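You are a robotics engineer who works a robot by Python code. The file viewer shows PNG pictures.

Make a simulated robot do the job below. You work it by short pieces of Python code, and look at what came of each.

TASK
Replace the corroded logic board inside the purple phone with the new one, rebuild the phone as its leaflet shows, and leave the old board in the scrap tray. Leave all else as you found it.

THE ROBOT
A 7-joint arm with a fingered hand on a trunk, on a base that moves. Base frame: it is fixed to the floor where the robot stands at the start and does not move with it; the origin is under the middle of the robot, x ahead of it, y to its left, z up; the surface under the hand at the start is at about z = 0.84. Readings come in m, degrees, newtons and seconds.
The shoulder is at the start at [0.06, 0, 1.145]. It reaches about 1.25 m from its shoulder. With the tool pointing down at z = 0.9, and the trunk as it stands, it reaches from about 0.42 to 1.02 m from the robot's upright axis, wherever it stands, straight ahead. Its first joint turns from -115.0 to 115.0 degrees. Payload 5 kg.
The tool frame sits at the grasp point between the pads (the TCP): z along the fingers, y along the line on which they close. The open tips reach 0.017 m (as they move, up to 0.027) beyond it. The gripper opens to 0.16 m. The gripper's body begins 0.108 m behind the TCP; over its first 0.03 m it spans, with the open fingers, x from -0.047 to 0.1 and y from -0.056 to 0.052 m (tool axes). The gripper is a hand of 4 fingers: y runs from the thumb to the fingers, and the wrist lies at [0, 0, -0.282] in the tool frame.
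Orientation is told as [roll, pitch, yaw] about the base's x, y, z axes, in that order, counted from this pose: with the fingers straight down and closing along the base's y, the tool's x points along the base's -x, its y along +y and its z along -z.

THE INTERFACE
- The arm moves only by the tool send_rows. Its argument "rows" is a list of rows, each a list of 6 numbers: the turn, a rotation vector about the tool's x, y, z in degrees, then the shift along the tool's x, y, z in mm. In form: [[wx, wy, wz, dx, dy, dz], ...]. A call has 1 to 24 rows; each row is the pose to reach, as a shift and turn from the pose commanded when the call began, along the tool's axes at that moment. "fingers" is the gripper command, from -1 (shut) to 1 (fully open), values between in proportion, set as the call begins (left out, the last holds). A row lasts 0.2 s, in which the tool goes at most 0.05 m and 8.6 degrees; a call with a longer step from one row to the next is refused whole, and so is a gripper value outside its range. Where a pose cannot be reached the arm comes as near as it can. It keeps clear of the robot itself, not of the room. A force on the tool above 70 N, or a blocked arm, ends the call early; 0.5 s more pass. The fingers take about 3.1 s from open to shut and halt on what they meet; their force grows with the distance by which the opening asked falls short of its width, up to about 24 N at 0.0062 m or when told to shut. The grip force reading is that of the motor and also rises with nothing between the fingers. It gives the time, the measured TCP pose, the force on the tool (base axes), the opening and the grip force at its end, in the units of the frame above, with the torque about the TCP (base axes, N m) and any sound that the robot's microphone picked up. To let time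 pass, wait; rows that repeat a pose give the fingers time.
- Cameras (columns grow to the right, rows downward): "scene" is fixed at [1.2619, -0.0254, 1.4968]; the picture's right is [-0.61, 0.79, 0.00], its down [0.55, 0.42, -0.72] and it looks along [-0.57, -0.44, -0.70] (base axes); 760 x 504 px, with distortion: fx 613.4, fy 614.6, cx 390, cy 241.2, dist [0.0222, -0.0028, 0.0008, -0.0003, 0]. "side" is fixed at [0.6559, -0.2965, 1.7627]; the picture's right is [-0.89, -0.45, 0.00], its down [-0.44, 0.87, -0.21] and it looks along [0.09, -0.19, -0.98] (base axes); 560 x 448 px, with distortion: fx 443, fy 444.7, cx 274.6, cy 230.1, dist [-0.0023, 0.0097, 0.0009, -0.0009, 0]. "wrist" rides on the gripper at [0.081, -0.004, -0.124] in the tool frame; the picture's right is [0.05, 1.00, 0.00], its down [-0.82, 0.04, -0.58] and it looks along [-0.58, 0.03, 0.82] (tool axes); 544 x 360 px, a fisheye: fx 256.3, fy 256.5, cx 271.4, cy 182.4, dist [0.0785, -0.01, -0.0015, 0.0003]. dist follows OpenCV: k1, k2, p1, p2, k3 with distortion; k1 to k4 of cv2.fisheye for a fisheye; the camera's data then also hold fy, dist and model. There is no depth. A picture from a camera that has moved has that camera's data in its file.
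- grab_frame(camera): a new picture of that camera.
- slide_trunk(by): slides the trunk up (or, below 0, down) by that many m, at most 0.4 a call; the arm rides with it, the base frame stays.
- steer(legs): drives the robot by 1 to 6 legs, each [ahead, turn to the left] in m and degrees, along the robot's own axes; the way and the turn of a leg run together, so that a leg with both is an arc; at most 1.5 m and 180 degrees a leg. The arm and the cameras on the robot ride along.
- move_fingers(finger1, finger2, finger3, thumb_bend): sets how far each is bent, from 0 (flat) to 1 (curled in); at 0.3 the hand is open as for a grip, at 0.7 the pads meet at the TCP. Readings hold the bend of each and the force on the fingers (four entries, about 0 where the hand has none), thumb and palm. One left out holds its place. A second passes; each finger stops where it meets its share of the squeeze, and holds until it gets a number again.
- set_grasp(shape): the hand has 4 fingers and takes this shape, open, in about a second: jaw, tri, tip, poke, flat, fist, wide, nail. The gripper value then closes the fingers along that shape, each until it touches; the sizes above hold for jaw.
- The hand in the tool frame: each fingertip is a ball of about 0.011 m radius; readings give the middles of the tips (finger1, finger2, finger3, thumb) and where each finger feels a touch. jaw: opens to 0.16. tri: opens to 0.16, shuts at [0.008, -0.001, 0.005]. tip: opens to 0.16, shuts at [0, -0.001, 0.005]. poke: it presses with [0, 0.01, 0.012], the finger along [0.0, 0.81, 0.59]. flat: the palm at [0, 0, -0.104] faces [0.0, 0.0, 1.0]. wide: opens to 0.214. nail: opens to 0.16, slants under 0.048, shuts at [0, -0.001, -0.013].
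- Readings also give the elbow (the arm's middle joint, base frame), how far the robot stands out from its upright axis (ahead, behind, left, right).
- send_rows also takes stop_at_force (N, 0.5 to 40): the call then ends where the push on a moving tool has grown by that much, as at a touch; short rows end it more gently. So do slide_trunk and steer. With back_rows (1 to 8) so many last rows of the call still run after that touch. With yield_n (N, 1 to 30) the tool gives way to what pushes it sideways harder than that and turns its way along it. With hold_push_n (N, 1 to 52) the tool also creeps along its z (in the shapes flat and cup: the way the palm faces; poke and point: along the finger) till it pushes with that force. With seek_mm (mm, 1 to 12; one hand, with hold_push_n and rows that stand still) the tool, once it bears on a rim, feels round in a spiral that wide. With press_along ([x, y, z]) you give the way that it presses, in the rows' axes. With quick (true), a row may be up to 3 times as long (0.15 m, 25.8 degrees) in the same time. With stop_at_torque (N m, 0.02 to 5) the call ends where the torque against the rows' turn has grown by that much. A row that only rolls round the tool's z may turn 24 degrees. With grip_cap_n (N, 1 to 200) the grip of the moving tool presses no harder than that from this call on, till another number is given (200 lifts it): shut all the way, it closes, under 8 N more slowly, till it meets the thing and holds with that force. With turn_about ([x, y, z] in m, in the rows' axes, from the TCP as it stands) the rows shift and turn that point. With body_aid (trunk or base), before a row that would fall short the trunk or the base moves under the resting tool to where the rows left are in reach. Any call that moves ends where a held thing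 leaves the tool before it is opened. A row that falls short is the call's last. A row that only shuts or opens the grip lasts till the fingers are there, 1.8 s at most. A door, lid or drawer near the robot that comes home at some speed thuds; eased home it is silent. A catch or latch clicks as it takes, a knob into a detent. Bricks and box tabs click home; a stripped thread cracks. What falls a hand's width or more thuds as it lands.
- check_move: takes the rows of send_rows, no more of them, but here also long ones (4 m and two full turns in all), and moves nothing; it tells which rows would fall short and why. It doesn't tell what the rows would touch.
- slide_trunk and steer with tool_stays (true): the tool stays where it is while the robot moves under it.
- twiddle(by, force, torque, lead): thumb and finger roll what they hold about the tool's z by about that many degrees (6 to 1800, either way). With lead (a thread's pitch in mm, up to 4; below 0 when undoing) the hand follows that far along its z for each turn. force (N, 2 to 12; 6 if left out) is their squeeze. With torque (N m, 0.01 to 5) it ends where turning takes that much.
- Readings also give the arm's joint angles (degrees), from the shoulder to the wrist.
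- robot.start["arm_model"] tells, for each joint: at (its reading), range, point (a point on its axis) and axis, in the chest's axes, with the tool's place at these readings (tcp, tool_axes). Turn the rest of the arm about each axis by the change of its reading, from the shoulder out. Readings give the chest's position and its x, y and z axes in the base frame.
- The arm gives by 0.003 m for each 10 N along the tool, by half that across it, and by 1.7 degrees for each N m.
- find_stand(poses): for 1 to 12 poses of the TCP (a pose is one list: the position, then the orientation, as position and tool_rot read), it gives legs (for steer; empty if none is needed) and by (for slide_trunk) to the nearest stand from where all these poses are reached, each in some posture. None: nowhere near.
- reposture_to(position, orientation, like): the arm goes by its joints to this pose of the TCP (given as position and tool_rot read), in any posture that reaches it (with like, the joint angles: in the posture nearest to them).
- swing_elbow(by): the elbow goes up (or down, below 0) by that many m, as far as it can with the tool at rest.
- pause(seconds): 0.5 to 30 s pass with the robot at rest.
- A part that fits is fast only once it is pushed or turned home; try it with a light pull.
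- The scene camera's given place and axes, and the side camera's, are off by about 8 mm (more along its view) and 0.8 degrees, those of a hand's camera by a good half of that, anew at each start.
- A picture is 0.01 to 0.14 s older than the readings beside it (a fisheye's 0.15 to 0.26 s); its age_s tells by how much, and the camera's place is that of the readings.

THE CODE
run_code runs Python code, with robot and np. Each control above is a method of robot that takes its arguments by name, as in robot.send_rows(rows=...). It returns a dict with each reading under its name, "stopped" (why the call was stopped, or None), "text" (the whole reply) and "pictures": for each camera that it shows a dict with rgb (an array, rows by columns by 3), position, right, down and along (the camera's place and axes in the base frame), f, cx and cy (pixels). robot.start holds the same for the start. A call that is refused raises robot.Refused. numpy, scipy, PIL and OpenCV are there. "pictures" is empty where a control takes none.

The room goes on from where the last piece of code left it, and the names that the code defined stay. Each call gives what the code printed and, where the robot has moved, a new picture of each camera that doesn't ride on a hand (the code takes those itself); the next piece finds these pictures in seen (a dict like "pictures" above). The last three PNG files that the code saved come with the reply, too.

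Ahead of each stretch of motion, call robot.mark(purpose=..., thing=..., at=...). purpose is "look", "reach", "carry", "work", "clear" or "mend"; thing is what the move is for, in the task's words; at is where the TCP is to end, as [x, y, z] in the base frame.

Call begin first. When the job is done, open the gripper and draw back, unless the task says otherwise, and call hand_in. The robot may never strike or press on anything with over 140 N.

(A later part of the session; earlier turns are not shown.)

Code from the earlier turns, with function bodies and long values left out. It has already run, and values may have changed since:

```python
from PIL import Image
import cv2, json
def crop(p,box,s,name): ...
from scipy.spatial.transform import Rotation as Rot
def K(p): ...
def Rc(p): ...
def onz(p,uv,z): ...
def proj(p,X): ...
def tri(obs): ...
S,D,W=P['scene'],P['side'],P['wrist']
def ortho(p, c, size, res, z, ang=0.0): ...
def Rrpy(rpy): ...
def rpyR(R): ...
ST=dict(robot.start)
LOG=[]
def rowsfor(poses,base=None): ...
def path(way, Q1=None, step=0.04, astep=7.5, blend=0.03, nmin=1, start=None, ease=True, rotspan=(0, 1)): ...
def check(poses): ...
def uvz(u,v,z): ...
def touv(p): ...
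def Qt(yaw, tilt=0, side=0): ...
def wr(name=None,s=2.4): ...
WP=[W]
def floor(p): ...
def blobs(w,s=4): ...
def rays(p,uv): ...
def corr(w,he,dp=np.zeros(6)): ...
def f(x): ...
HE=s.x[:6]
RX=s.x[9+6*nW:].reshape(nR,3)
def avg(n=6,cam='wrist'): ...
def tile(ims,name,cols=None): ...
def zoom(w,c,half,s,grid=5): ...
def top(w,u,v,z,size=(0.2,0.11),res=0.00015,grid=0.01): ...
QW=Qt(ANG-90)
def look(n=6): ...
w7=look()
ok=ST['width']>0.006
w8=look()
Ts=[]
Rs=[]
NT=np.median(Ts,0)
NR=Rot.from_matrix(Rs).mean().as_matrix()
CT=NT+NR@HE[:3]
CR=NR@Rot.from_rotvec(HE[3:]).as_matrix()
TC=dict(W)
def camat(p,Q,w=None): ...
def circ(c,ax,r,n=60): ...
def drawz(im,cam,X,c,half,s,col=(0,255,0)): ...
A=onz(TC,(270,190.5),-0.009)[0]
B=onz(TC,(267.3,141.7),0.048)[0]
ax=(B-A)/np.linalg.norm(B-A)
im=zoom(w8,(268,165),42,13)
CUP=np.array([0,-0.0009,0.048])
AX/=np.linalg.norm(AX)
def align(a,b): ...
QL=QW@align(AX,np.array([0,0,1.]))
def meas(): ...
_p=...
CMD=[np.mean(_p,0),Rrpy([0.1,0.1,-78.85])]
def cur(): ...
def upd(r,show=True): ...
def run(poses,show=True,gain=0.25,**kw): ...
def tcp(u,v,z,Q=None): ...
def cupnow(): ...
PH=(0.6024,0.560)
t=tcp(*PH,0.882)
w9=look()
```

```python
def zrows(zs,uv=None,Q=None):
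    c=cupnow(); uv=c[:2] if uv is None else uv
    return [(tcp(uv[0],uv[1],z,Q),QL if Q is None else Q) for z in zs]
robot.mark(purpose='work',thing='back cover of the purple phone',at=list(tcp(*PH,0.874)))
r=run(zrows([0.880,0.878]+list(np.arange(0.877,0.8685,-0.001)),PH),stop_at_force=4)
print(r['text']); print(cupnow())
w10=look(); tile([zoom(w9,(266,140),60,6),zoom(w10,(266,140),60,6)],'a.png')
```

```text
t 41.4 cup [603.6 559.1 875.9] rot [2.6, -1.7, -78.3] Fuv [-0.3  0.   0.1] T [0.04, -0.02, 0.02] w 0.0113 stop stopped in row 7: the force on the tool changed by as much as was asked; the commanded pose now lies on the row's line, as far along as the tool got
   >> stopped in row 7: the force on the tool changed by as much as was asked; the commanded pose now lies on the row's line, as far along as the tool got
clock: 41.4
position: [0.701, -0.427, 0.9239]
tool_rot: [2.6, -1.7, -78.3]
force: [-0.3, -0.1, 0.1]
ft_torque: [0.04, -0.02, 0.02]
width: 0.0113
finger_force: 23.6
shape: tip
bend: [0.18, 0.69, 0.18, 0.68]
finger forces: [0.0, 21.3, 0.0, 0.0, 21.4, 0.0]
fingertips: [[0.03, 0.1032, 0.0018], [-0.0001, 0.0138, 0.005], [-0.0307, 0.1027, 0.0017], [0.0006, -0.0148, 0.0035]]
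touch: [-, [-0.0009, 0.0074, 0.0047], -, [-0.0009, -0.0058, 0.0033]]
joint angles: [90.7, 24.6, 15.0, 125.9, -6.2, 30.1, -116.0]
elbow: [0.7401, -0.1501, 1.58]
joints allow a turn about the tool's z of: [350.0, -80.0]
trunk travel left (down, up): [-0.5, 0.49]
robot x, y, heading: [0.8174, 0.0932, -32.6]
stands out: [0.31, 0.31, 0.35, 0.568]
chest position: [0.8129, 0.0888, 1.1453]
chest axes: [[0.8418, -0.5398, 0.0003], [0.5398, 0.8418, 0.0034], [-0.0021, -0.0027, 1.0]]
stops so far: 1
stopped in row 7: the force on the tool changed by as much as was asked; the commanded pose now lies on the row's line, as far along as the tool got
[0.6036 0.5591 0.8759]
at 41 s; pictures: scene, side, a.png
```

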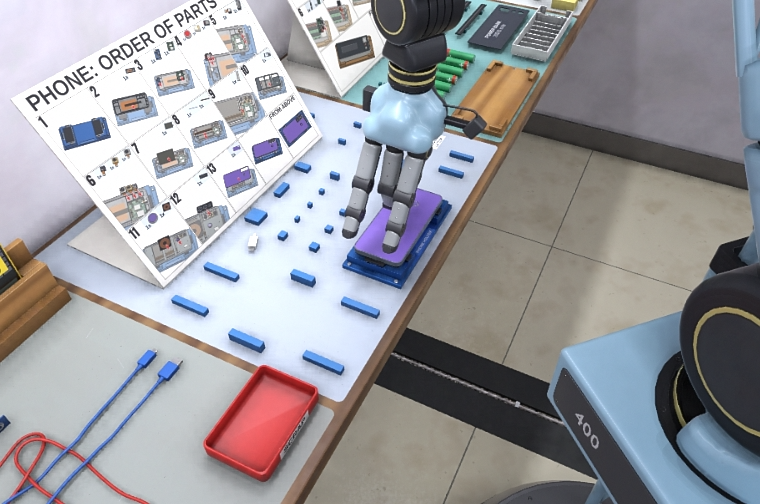

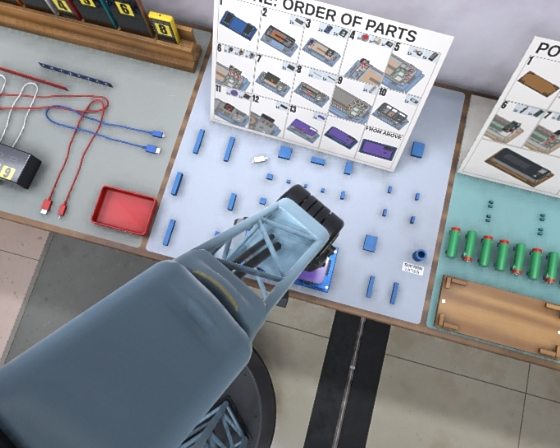

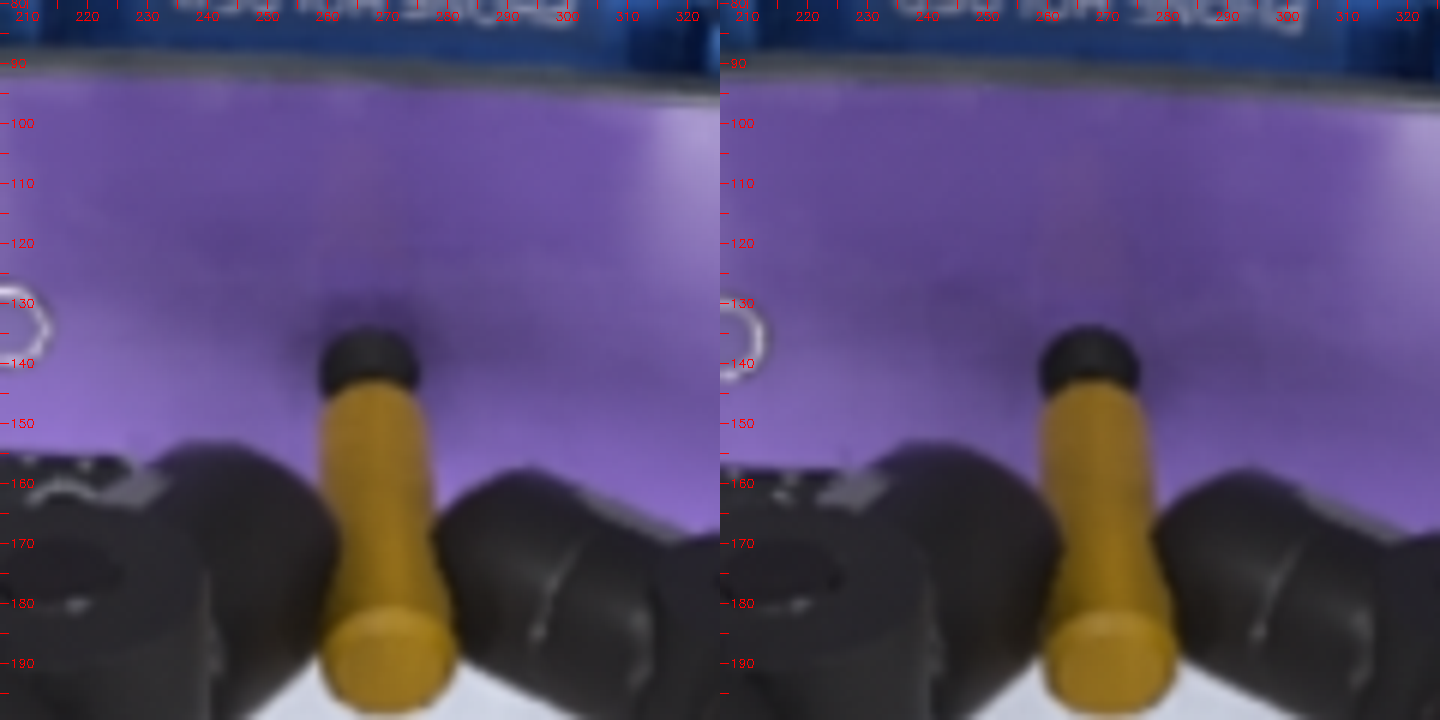

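```python
c0=cupnow()
r=run(zrows([c0[2]+0.001,c0[2]+0.002,c0[2]+0.002,c0[2]+0.002]),gain=0)
w11=look(); tile([zoom(w10,(266,140),90,4),zoom(w11,(266,140),90,4)],'a.png')
```

```text
t 42.2 cup [603.1 560.3 875.9] rot [1.9, -1.5, -79.0] Fuv [-0.2 -0.4 -5. ] T [0.0, -0.04, 0.02] w 0.0113 stop None
   >> mean force: [0.27, 0.11, -3.62]
at 42 s; pictures: scene, side, a.png
```

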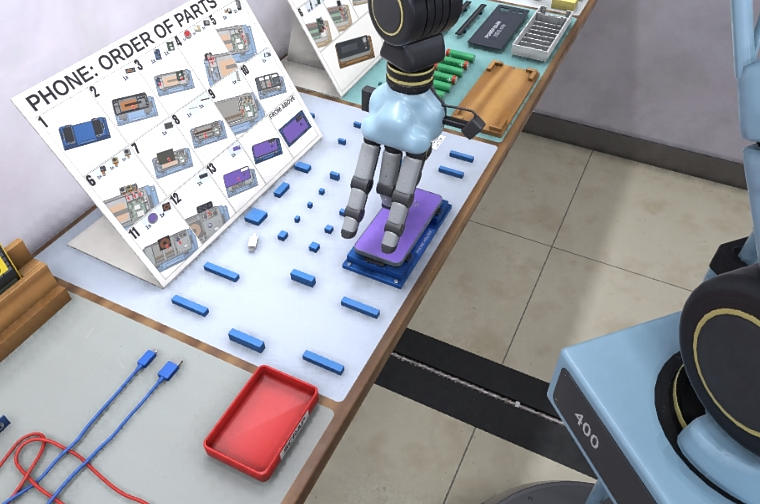

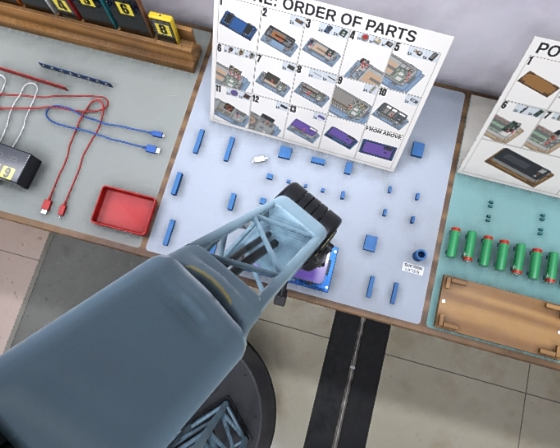

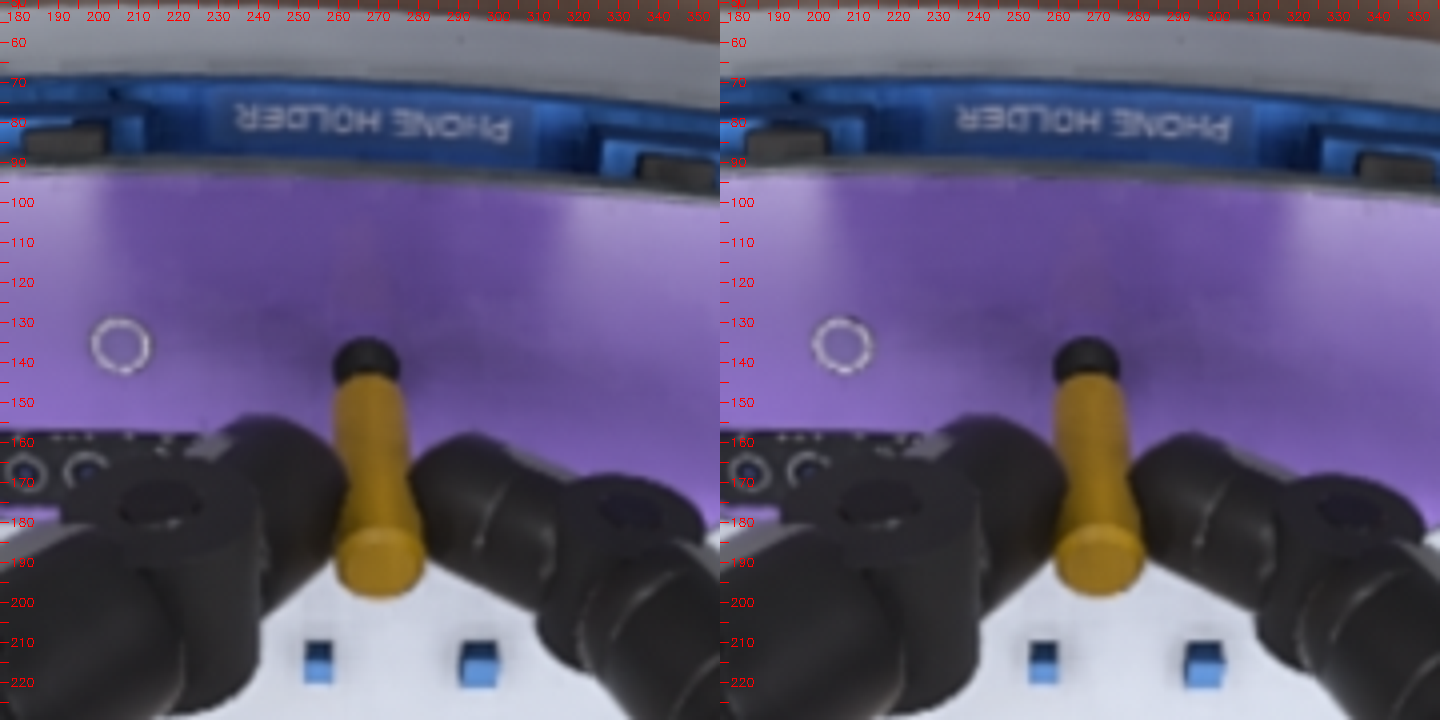

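```python
def run(poses,show=True,gain=0.0,**kw):
    for i in range(0,len(poses),24):
        ch=poses[i:i+24]; p0,Q0=cur()
        r=upd(robot.send_rows(rows=rowsfor(ch,cur()),**kw),show); pm,Qm=meas()
        F=np.array(r['force'],float); a=Qm[:,2]; Fa=(F@a)*a
        pe=pm-(Fa*0.0003+(F-Fa)*0.00015)*(np.linalg.norm(F)>1.8)
        p,Q=ch[-1]
        if r['stopped'] or 'out of reach' in r['text']:
            if "row's line" in r['text']:
                import re; k=int(re.search(r'row (\d+)',r['stopped']).group(1))-1
                d=ch[k][0]-(ch[k-1][0] if k else p0); d/=max(np.linalg.norm(d),1e-9); CMD[:]=[ch[k][0]+((pm-ch[k][0])@d)*d,ch[k][1]]
            else: CMD[:]=[pm,Qm]
            break
        e=pe-p; pn=p+gain*e
        if 'hold_push_n' in kw:
            d=Q@np.array(kw.get('press_along',[0,0,1.])); pn=pn+(1-gain)*(e@d)*d
        CMD[:]=[pn,Q]
        if show: print('   meas-cmd',np.round(touv(e)*1000,1))
    return r
CMD[1]=QL.copy()
c0=cupnow()
robot.mark(purpose='work',thing='back cover of the purple phone',at=list(tcp(c0[0],c0[1],c0[2]+0.008)))
r=run(zrows(c0[2]+np.arange(1,9)*0.001),stop_at_force=20)
w12=look(); crop(w12,(0,0,544,360),2.5,'a.png')
```

```text
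t 44.0 cup [602.1 559.  884.8] rot [1.9, -1.5, -79.0] Fuv [ 0.6  0.  -0.2] T [0.0, 0.04, 0.0] w 0.0113 stop None
   >> heard: pop
   meas-cmd [-1.  -0.  -1.1]
at 44 s; pictures: scene, side, a.png
```

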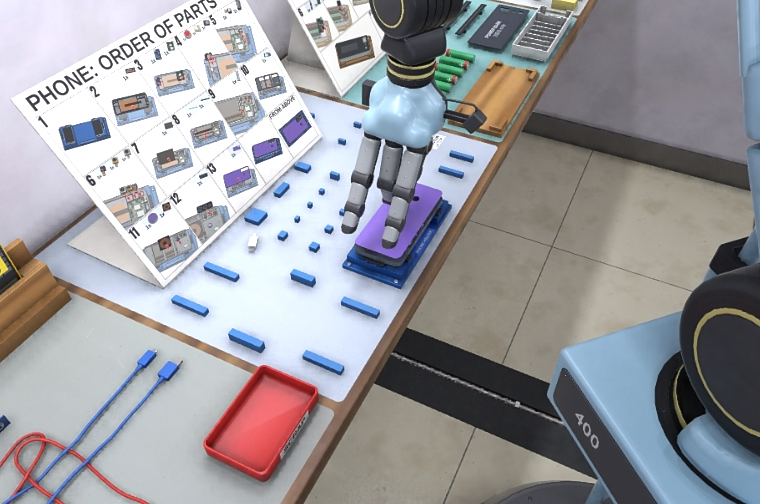

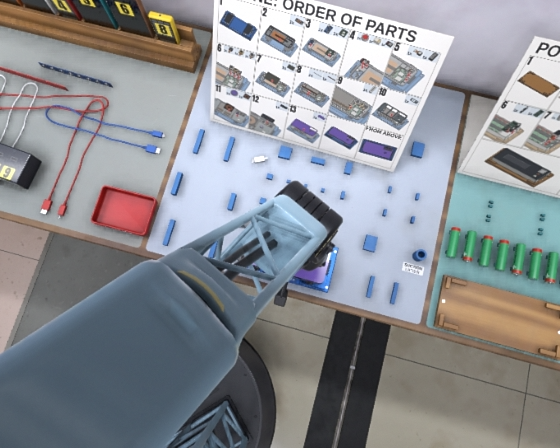

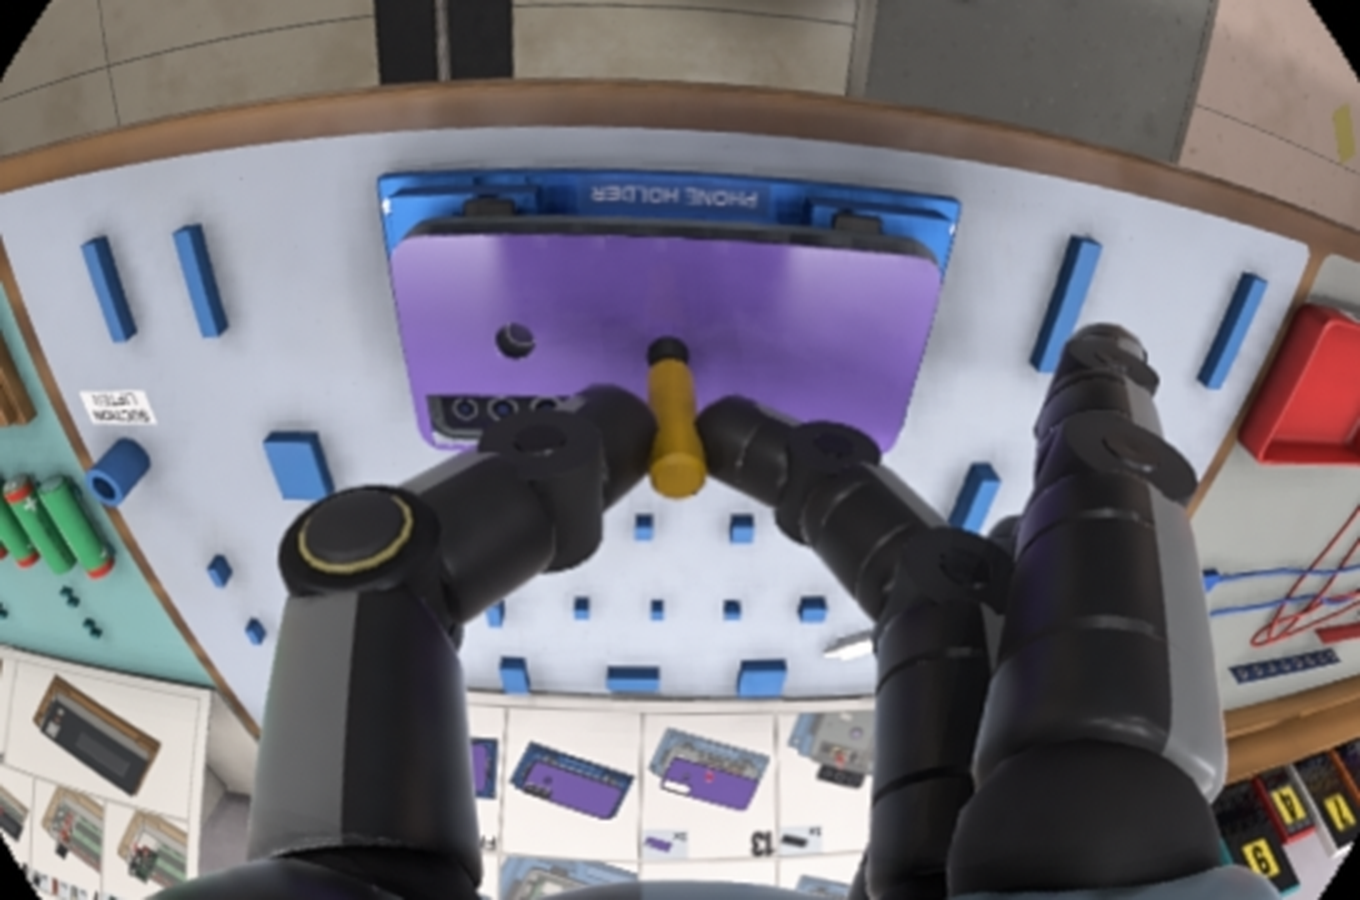

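```python
PICK={'cover':dict(c=np.array([c0[0],c0[1],0.8757]),seat=w11,up=w12)}
RU=touv(RX); print(RU[[8,9,6,7,0,1]])
cv_=(RU[8,:2]+RU[9,:2])/2
robot.mark(purpose='carry',thing='back cover of the purple phone',at=list(tcp(*cv_,0.852)))
run(path([tcp(c0[0],c0[1],0.902),tcp(*cv_,0.895),tcp(*cv_,0.859)],QL,step=0.03,blend=0.02))
w13=look()
r=run(zrows(np.arange(0.8575,0.846,-0.001)),stop_at_force=3)
w14=look(); tile([crop(w13,(0,0,544,260),2.5,'a.png'),crop(w14,(0,0,544,260),2.5,'a.png')],'a.png',1); print(cupnow())
```

```text
[[0.8578 0.5476 0.8459]
 [0.7577 0.5475 0.8459]
 [0.8734 0.6545 0.8475]
 [0.7471 0.6462 0.848 ]
 [0.8567 0.7598 0.8456]
 [0.7872 0.7595 0.8456]]
t 47.3 cup [805.2 549.1 858. ] rot [1.9, -1.5, -79.0] Fuv [ 0.4 -0.3  0. ] T [0.03, -0.04, -0.01] w 0.0112 stop None
   meas-cmd [-2.1  1.6 -1. ]
t 49.1 cup [805.2 549.  852.4] rot [1.9, -1.5, -79.0] Fuv [ 0.8 -0.8 -0.3] T [-0.02, 0.0, 0.0] w 0.0113 stop stopped in row 7: the force on the tool changed by as much as was asked; the commanded pose now lies on the row's line, as far along as the tool got
   >> stopped in row 7: the force on the tool changed by as much as was asked; the commanded pose now lies on the row's line, as far along as the tool got
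[0.8078 0.5475 0.8524]
at 49 s; pictures: scene, side, a.png
```

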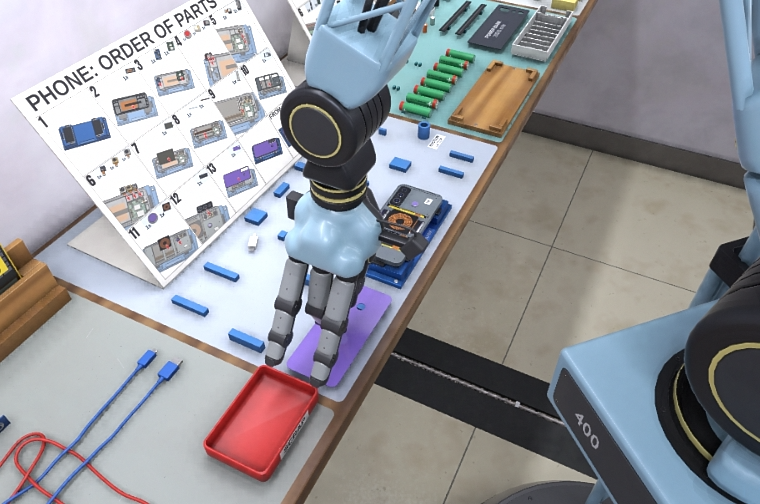

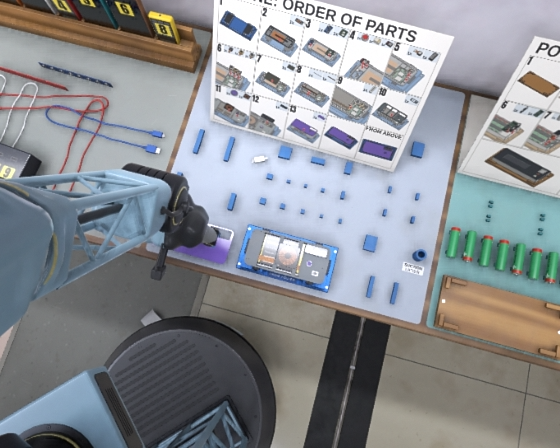

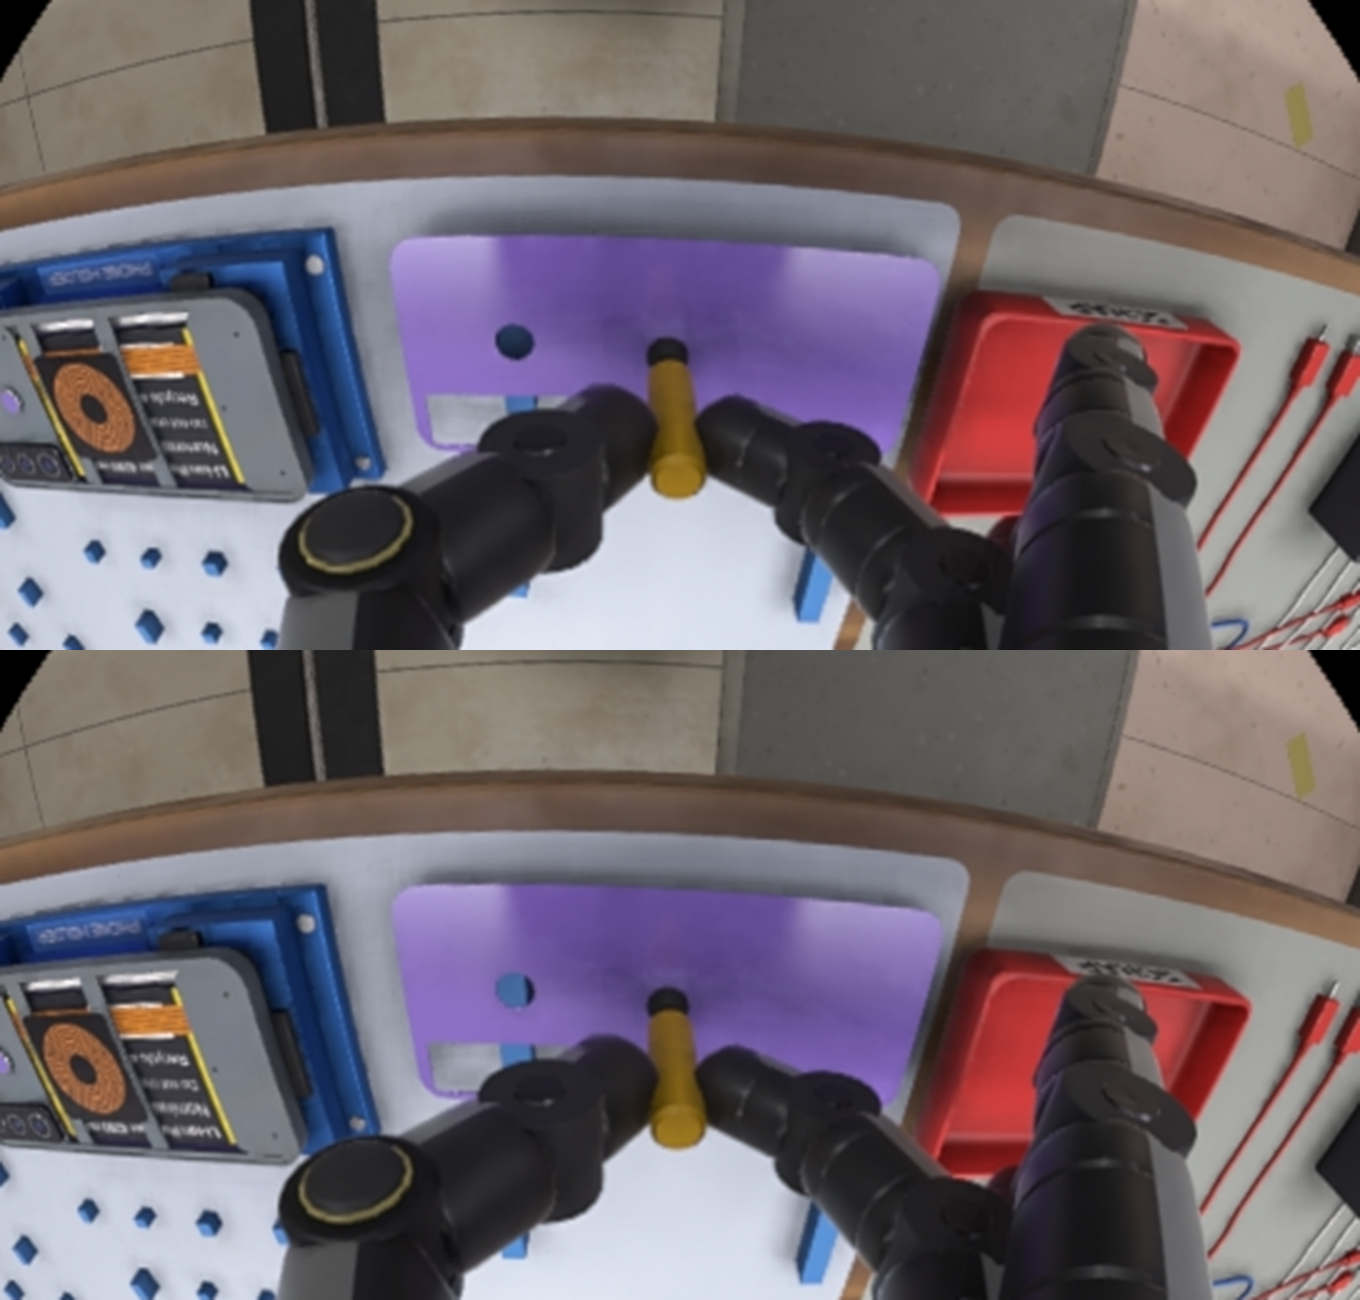

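```python
c1=cupnow()
robot.mark(purpose='clear',thing='back cover of the purple phone',at=list(tcp(c1[0],c1[1],c1[2]+0.003)))
r=run(zrows([c1[2]+0.0015,c1[2]+0.003]))
w15=look(); tile([zoom(w14,(230,130),80,4),zoom(w15,(230,130),80,4)],'a.png')
```

```text
t 49.8 cup [807.5 547.8 855.1] rot [2.1, -1.5, -78.9] Fuv [ 0.  -1.  -0.8] T [0.0, 0.01, 0.0] w 0.0113 stop None
   meas-cmd [ 0.   0.3 -0.3]
at 50 s; pictures: scene, side, a.png
```

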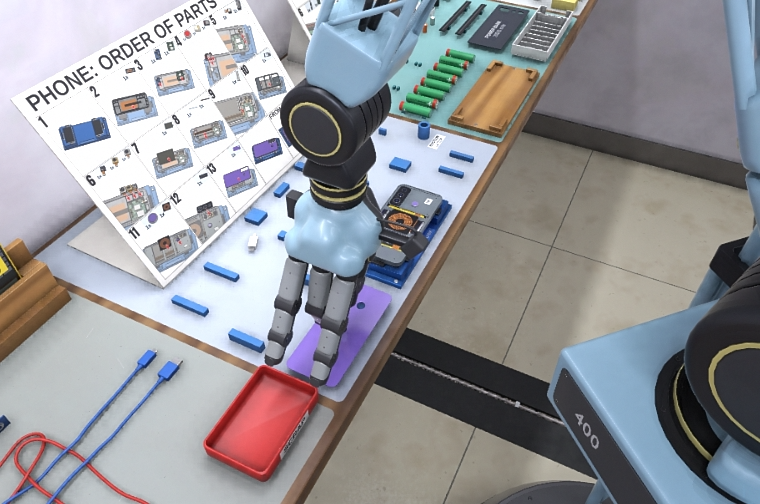

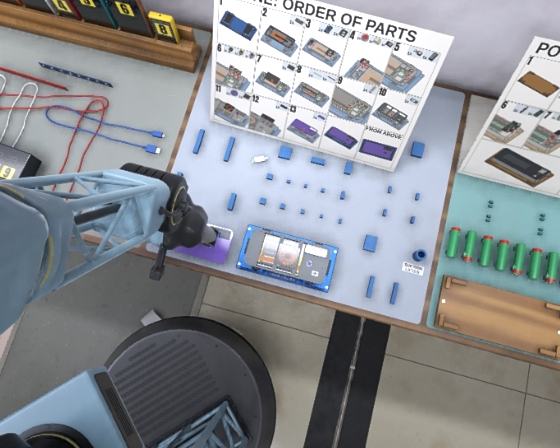

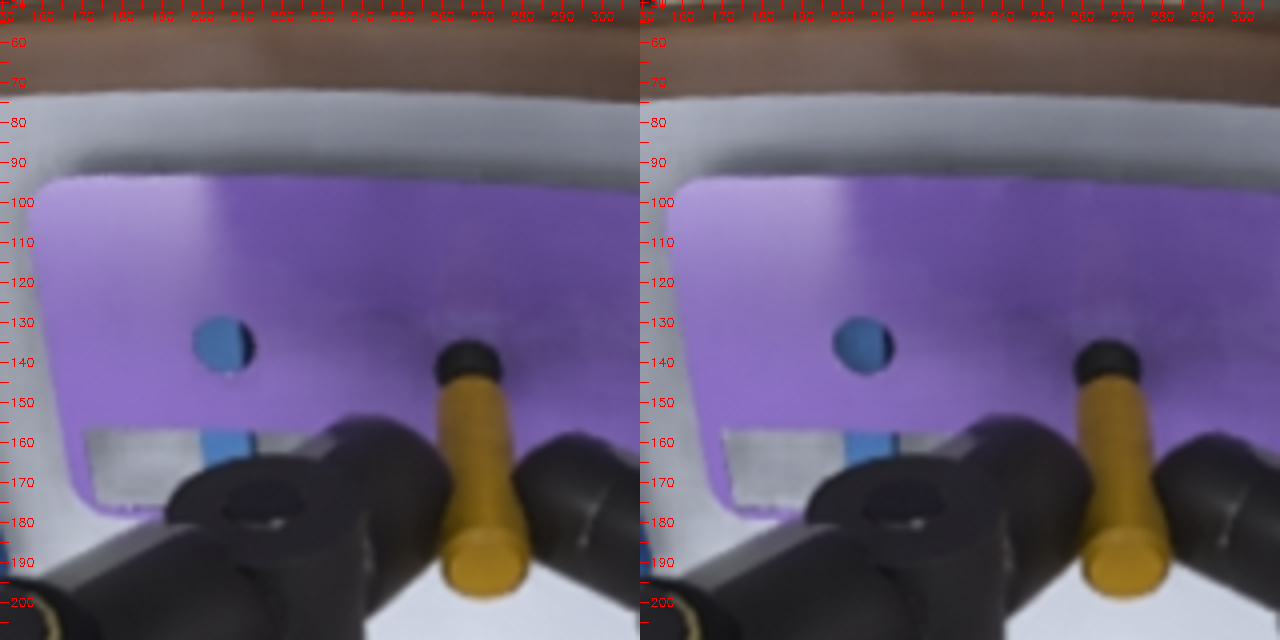

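```python
robot.mark(purpose='work',thing='back cover of the purple phone',at=list(tcp(c1[0],c1[1],c1[2]-0.002)))
r=run(zrows([c1[2]+0.001,c1[2]-0.0005,c1[2]-0.0015]+[c1[2]-0.0025]*5))
w16=look(); tile([zoom(w14,(230,130),80,4),zoom(w16,(230,130),80,4)],'a.png')
```

```text
t 51.4 cup [806.6 548.2 852.9] rot [2.1, -1.5, -78.9] Fuv [ 0.2 -0.5  5.5] T [0.02, 0.01, -0.02] w 0.0113 stop None
   >> mean force: [0.05, 0.01, 5.65]
   meas-cmd [-0.9  0.9  1.4]
at 51 s; pictures: scene, side, a.png
```

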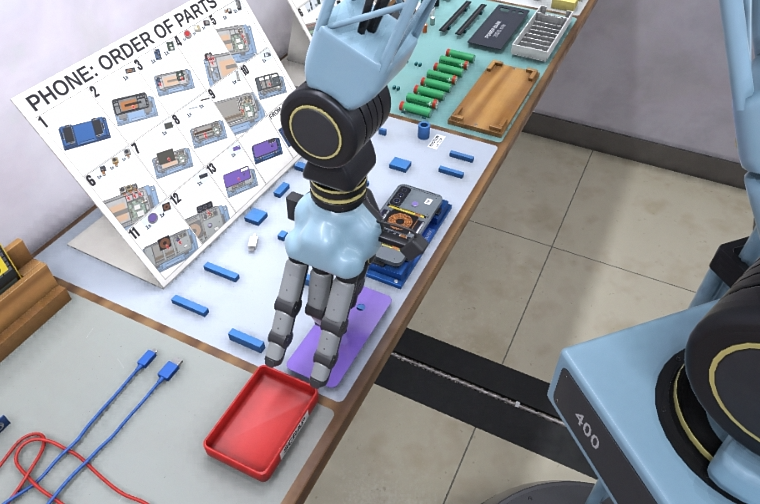

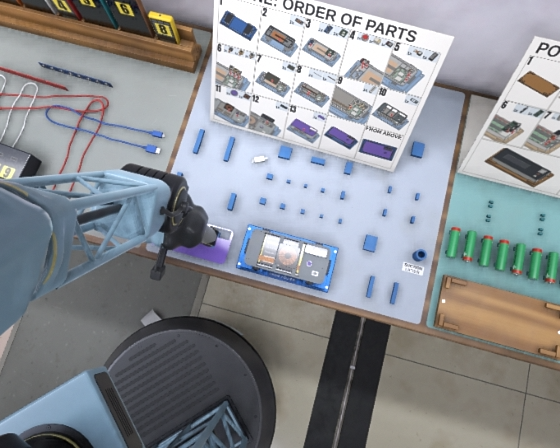

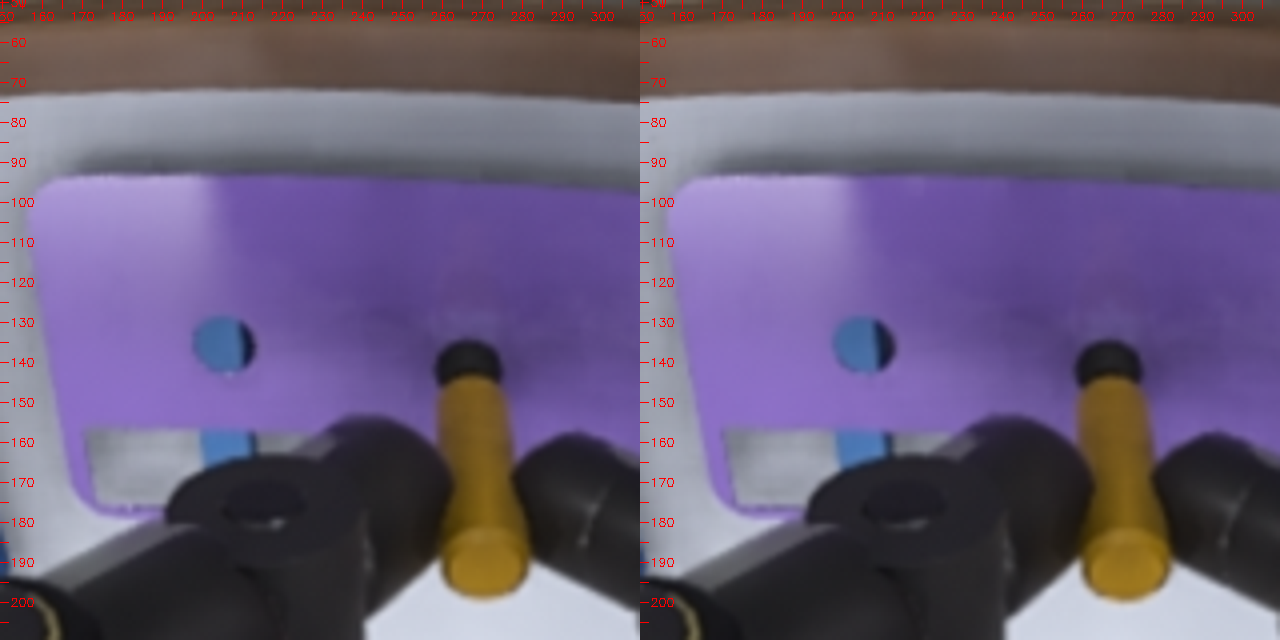

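```python
EU=uvz(1,0,0); EV=uvz(0,1,0); EZ=np.array([0,0,1.])
def lean(du=0,dv=0,yaw=0):
    # the lifter's top leans toward +u by du degrees, toward +v by dv degrees
    rv=np.radians(du)*np.cross(EZ,EU)+np.radians(dv)*np.cross(EZ,EV)
    return Rot.from_rotvec(rv).as_matrix()@Rot.from_euler('z',yaw,degrees=True).as_matrix()@QL
c2=cupnow()
robot.mark(purpose='work',thing='suction lifter on the back cover',at=list(tcp(*c2,lean(-5))))
r=run([(tcp(*c2,lean(a)),lean(a)) for a in (-1,-2,-3,-4,-5,-5)],stop_at_force=12)
print(ST['fingertips'],ST['touch'])
w17=look(); tile([crop(w16,(120,50,420,230),4,'a.png'),crop(w17,(120,50,420,230),4,'a.png')],'a.png',1)
```

```text
t 52.8 cup [807.2 549.9 852. ] rot [7.2, -1.5, -79.0] Fuv [ 0.  -1.1  7.8] T [0.03, -0.01, 0.03] w 0.0114 stop None
   meas-cmd [-0.3  2.7 -0.2]
[[0.03, 0.1032, 0.0018], [-0.0004, 0.0156, 0.0043], [-0.0307, 0.1027, 0.0017], [0.0006, -0.0148, 0.0035]] [None, [-0.0011, 0.0071, 0.0047], None, [-0.0012, -0.0066, 0.0031]]
at 53 s; pictures: scene, side, a.png
```

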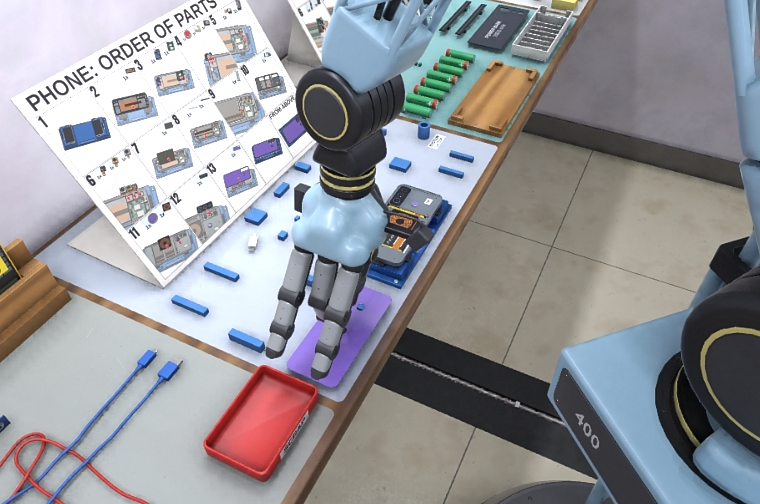

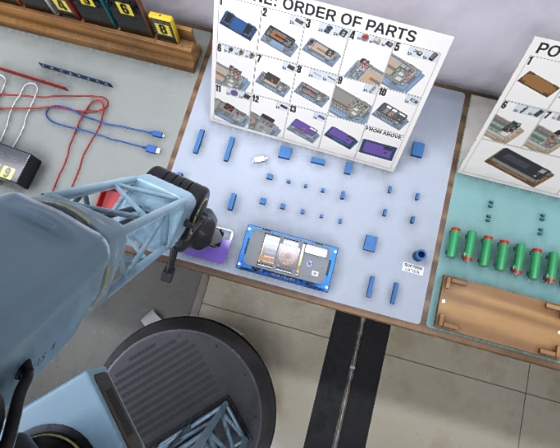

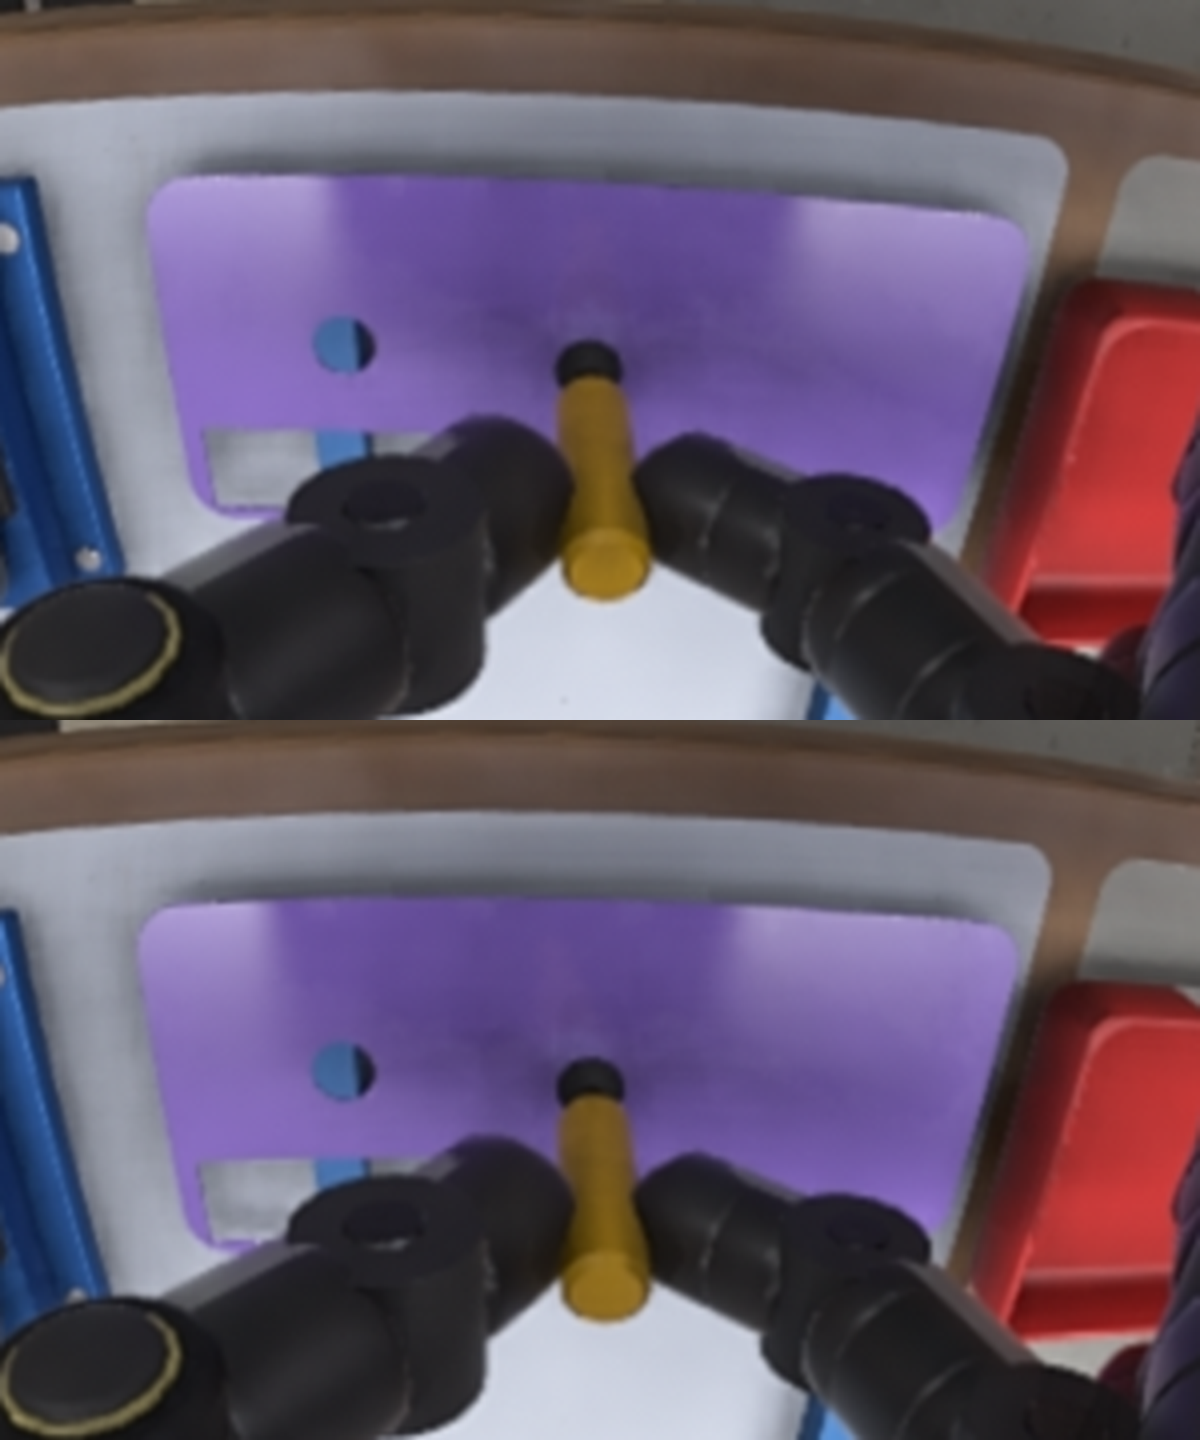

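```python
robot.mark(purpose='clear',thing='back cover of the purple phone',at=list(tcp(c1[0],c1[1],c1[2]+0.004,lean(-5))))
r=run(zrows([c1[2]-0.001,c1[2]+0.001,c1[2]+0.004],Q=lean(-5)))
w18=look(); tile([crop(w17,(120,50,420,230),4,'a.png'),crop(w18,(120,50,420,230),4,'a.png')],'a.png',1)
```

```text
t 53.9 cup [805.  549.7 855.7] rot [7.1, -1.4, -79.0] Fuv [-0.4 -0.4 -1.2] T [0.03, -0.06, 0.0] w 0.0109 stop None
   meas-cmd [-2.5  2.3 -0.7]
at 54 s; pictures: scene, side, a.png
```

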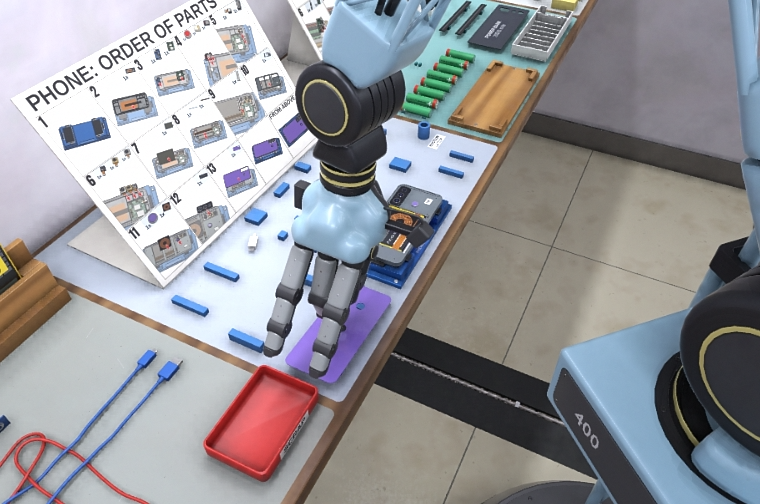

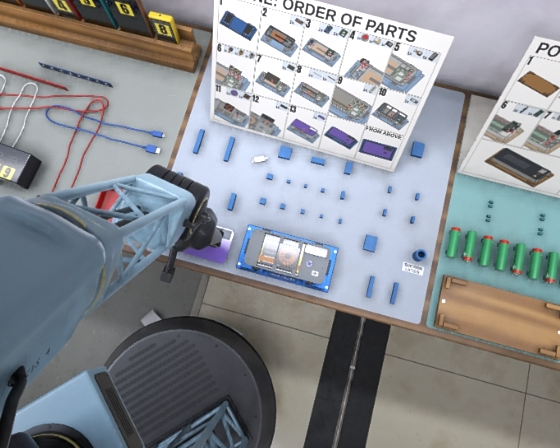

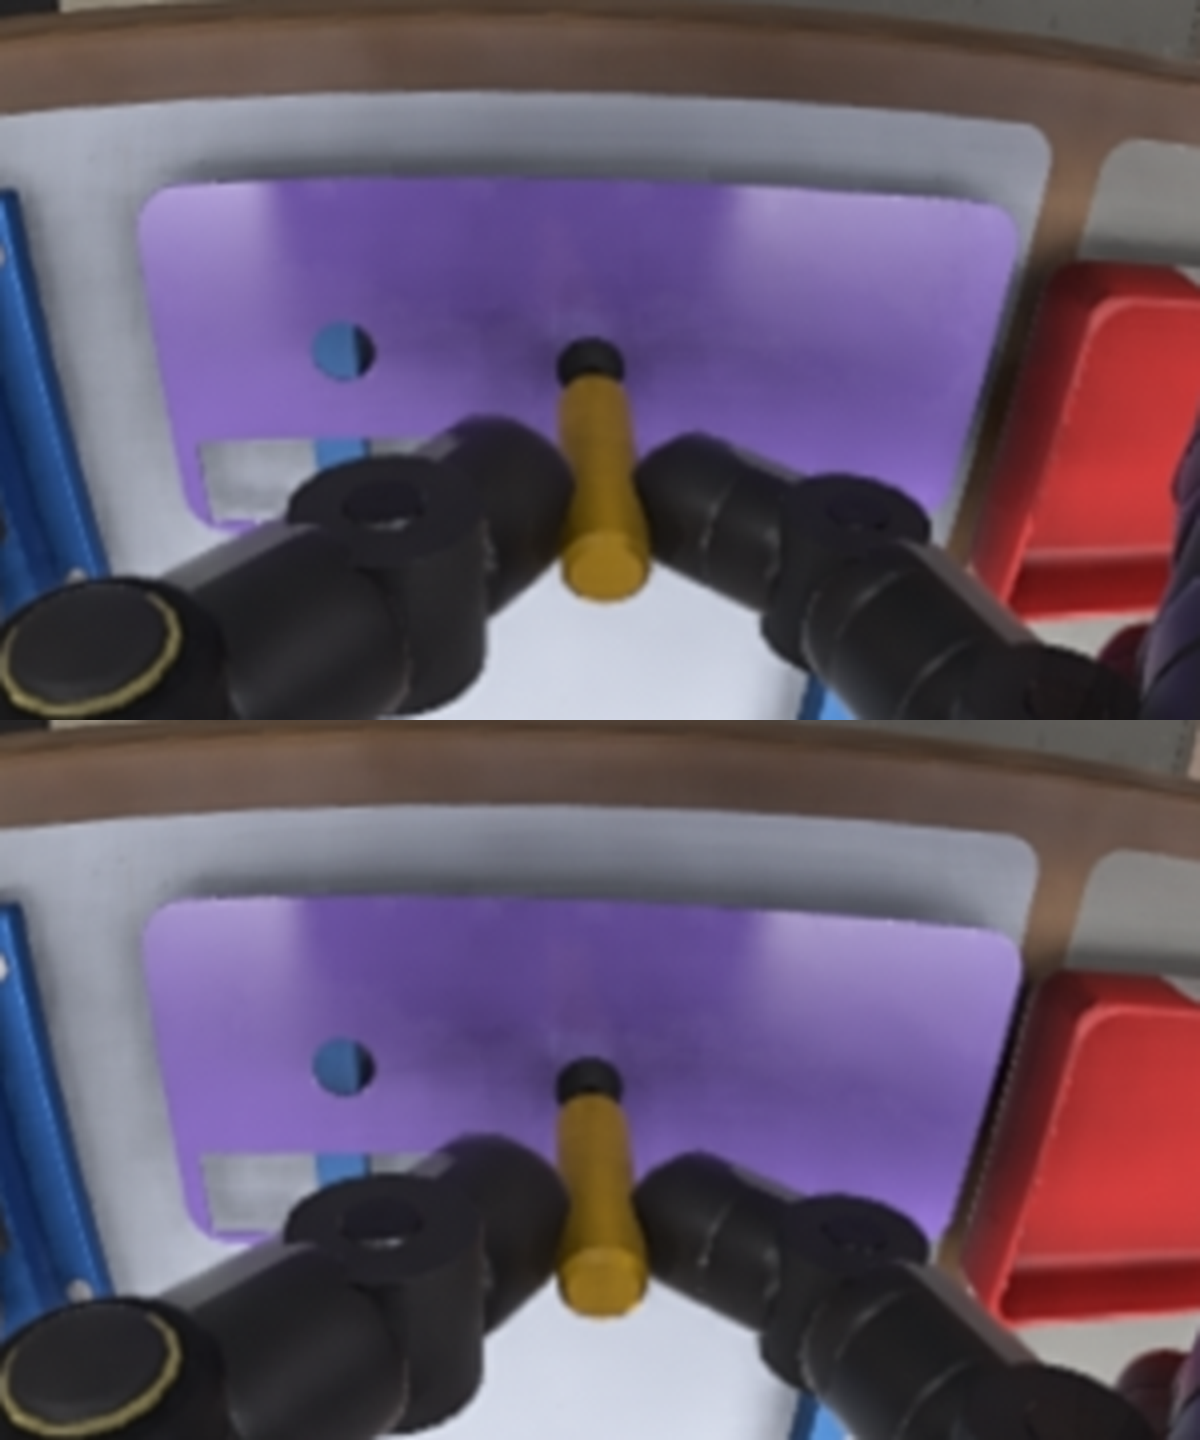

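```python
def tiltpose(c,a,dep=0.002,dirn=(-1,0)):
    Q=lean(a*dirn[0],a*dirn[1]); return (tcp(c[0],c[1],c[2]-dep+0.006*np.sin(np.radians(abs(a))),Q),Q)
ps=zrows([c1[2]+0.0015],Q=lean(-5))+[tiltpose(c1,a) for a in (5,7,9,11,13,15,15)]
robot.mark(purpose='work',thing='suction lifter on the back cover',at=list(ps[-1][0]))
r=run(ps,stop_at_force=14)
w19=look(); tile([crop(w17,(120,50,420,230),4,'a.png'),crop(w19,(120,50,420,230),4,'a.png')],'a.png',1)
```

```text
t 56.0 cup [805.7 548.6 853.5] rot [17.2, -1.4, -79.0] Fuv [-0.3  0.   2. ] T [-0.01, -0.03, 0.0] w 0.0112 stop None
   meas-cmd [-1.7  1.2  1. ]
at 56 s; pictures: scene, side, a.png
```

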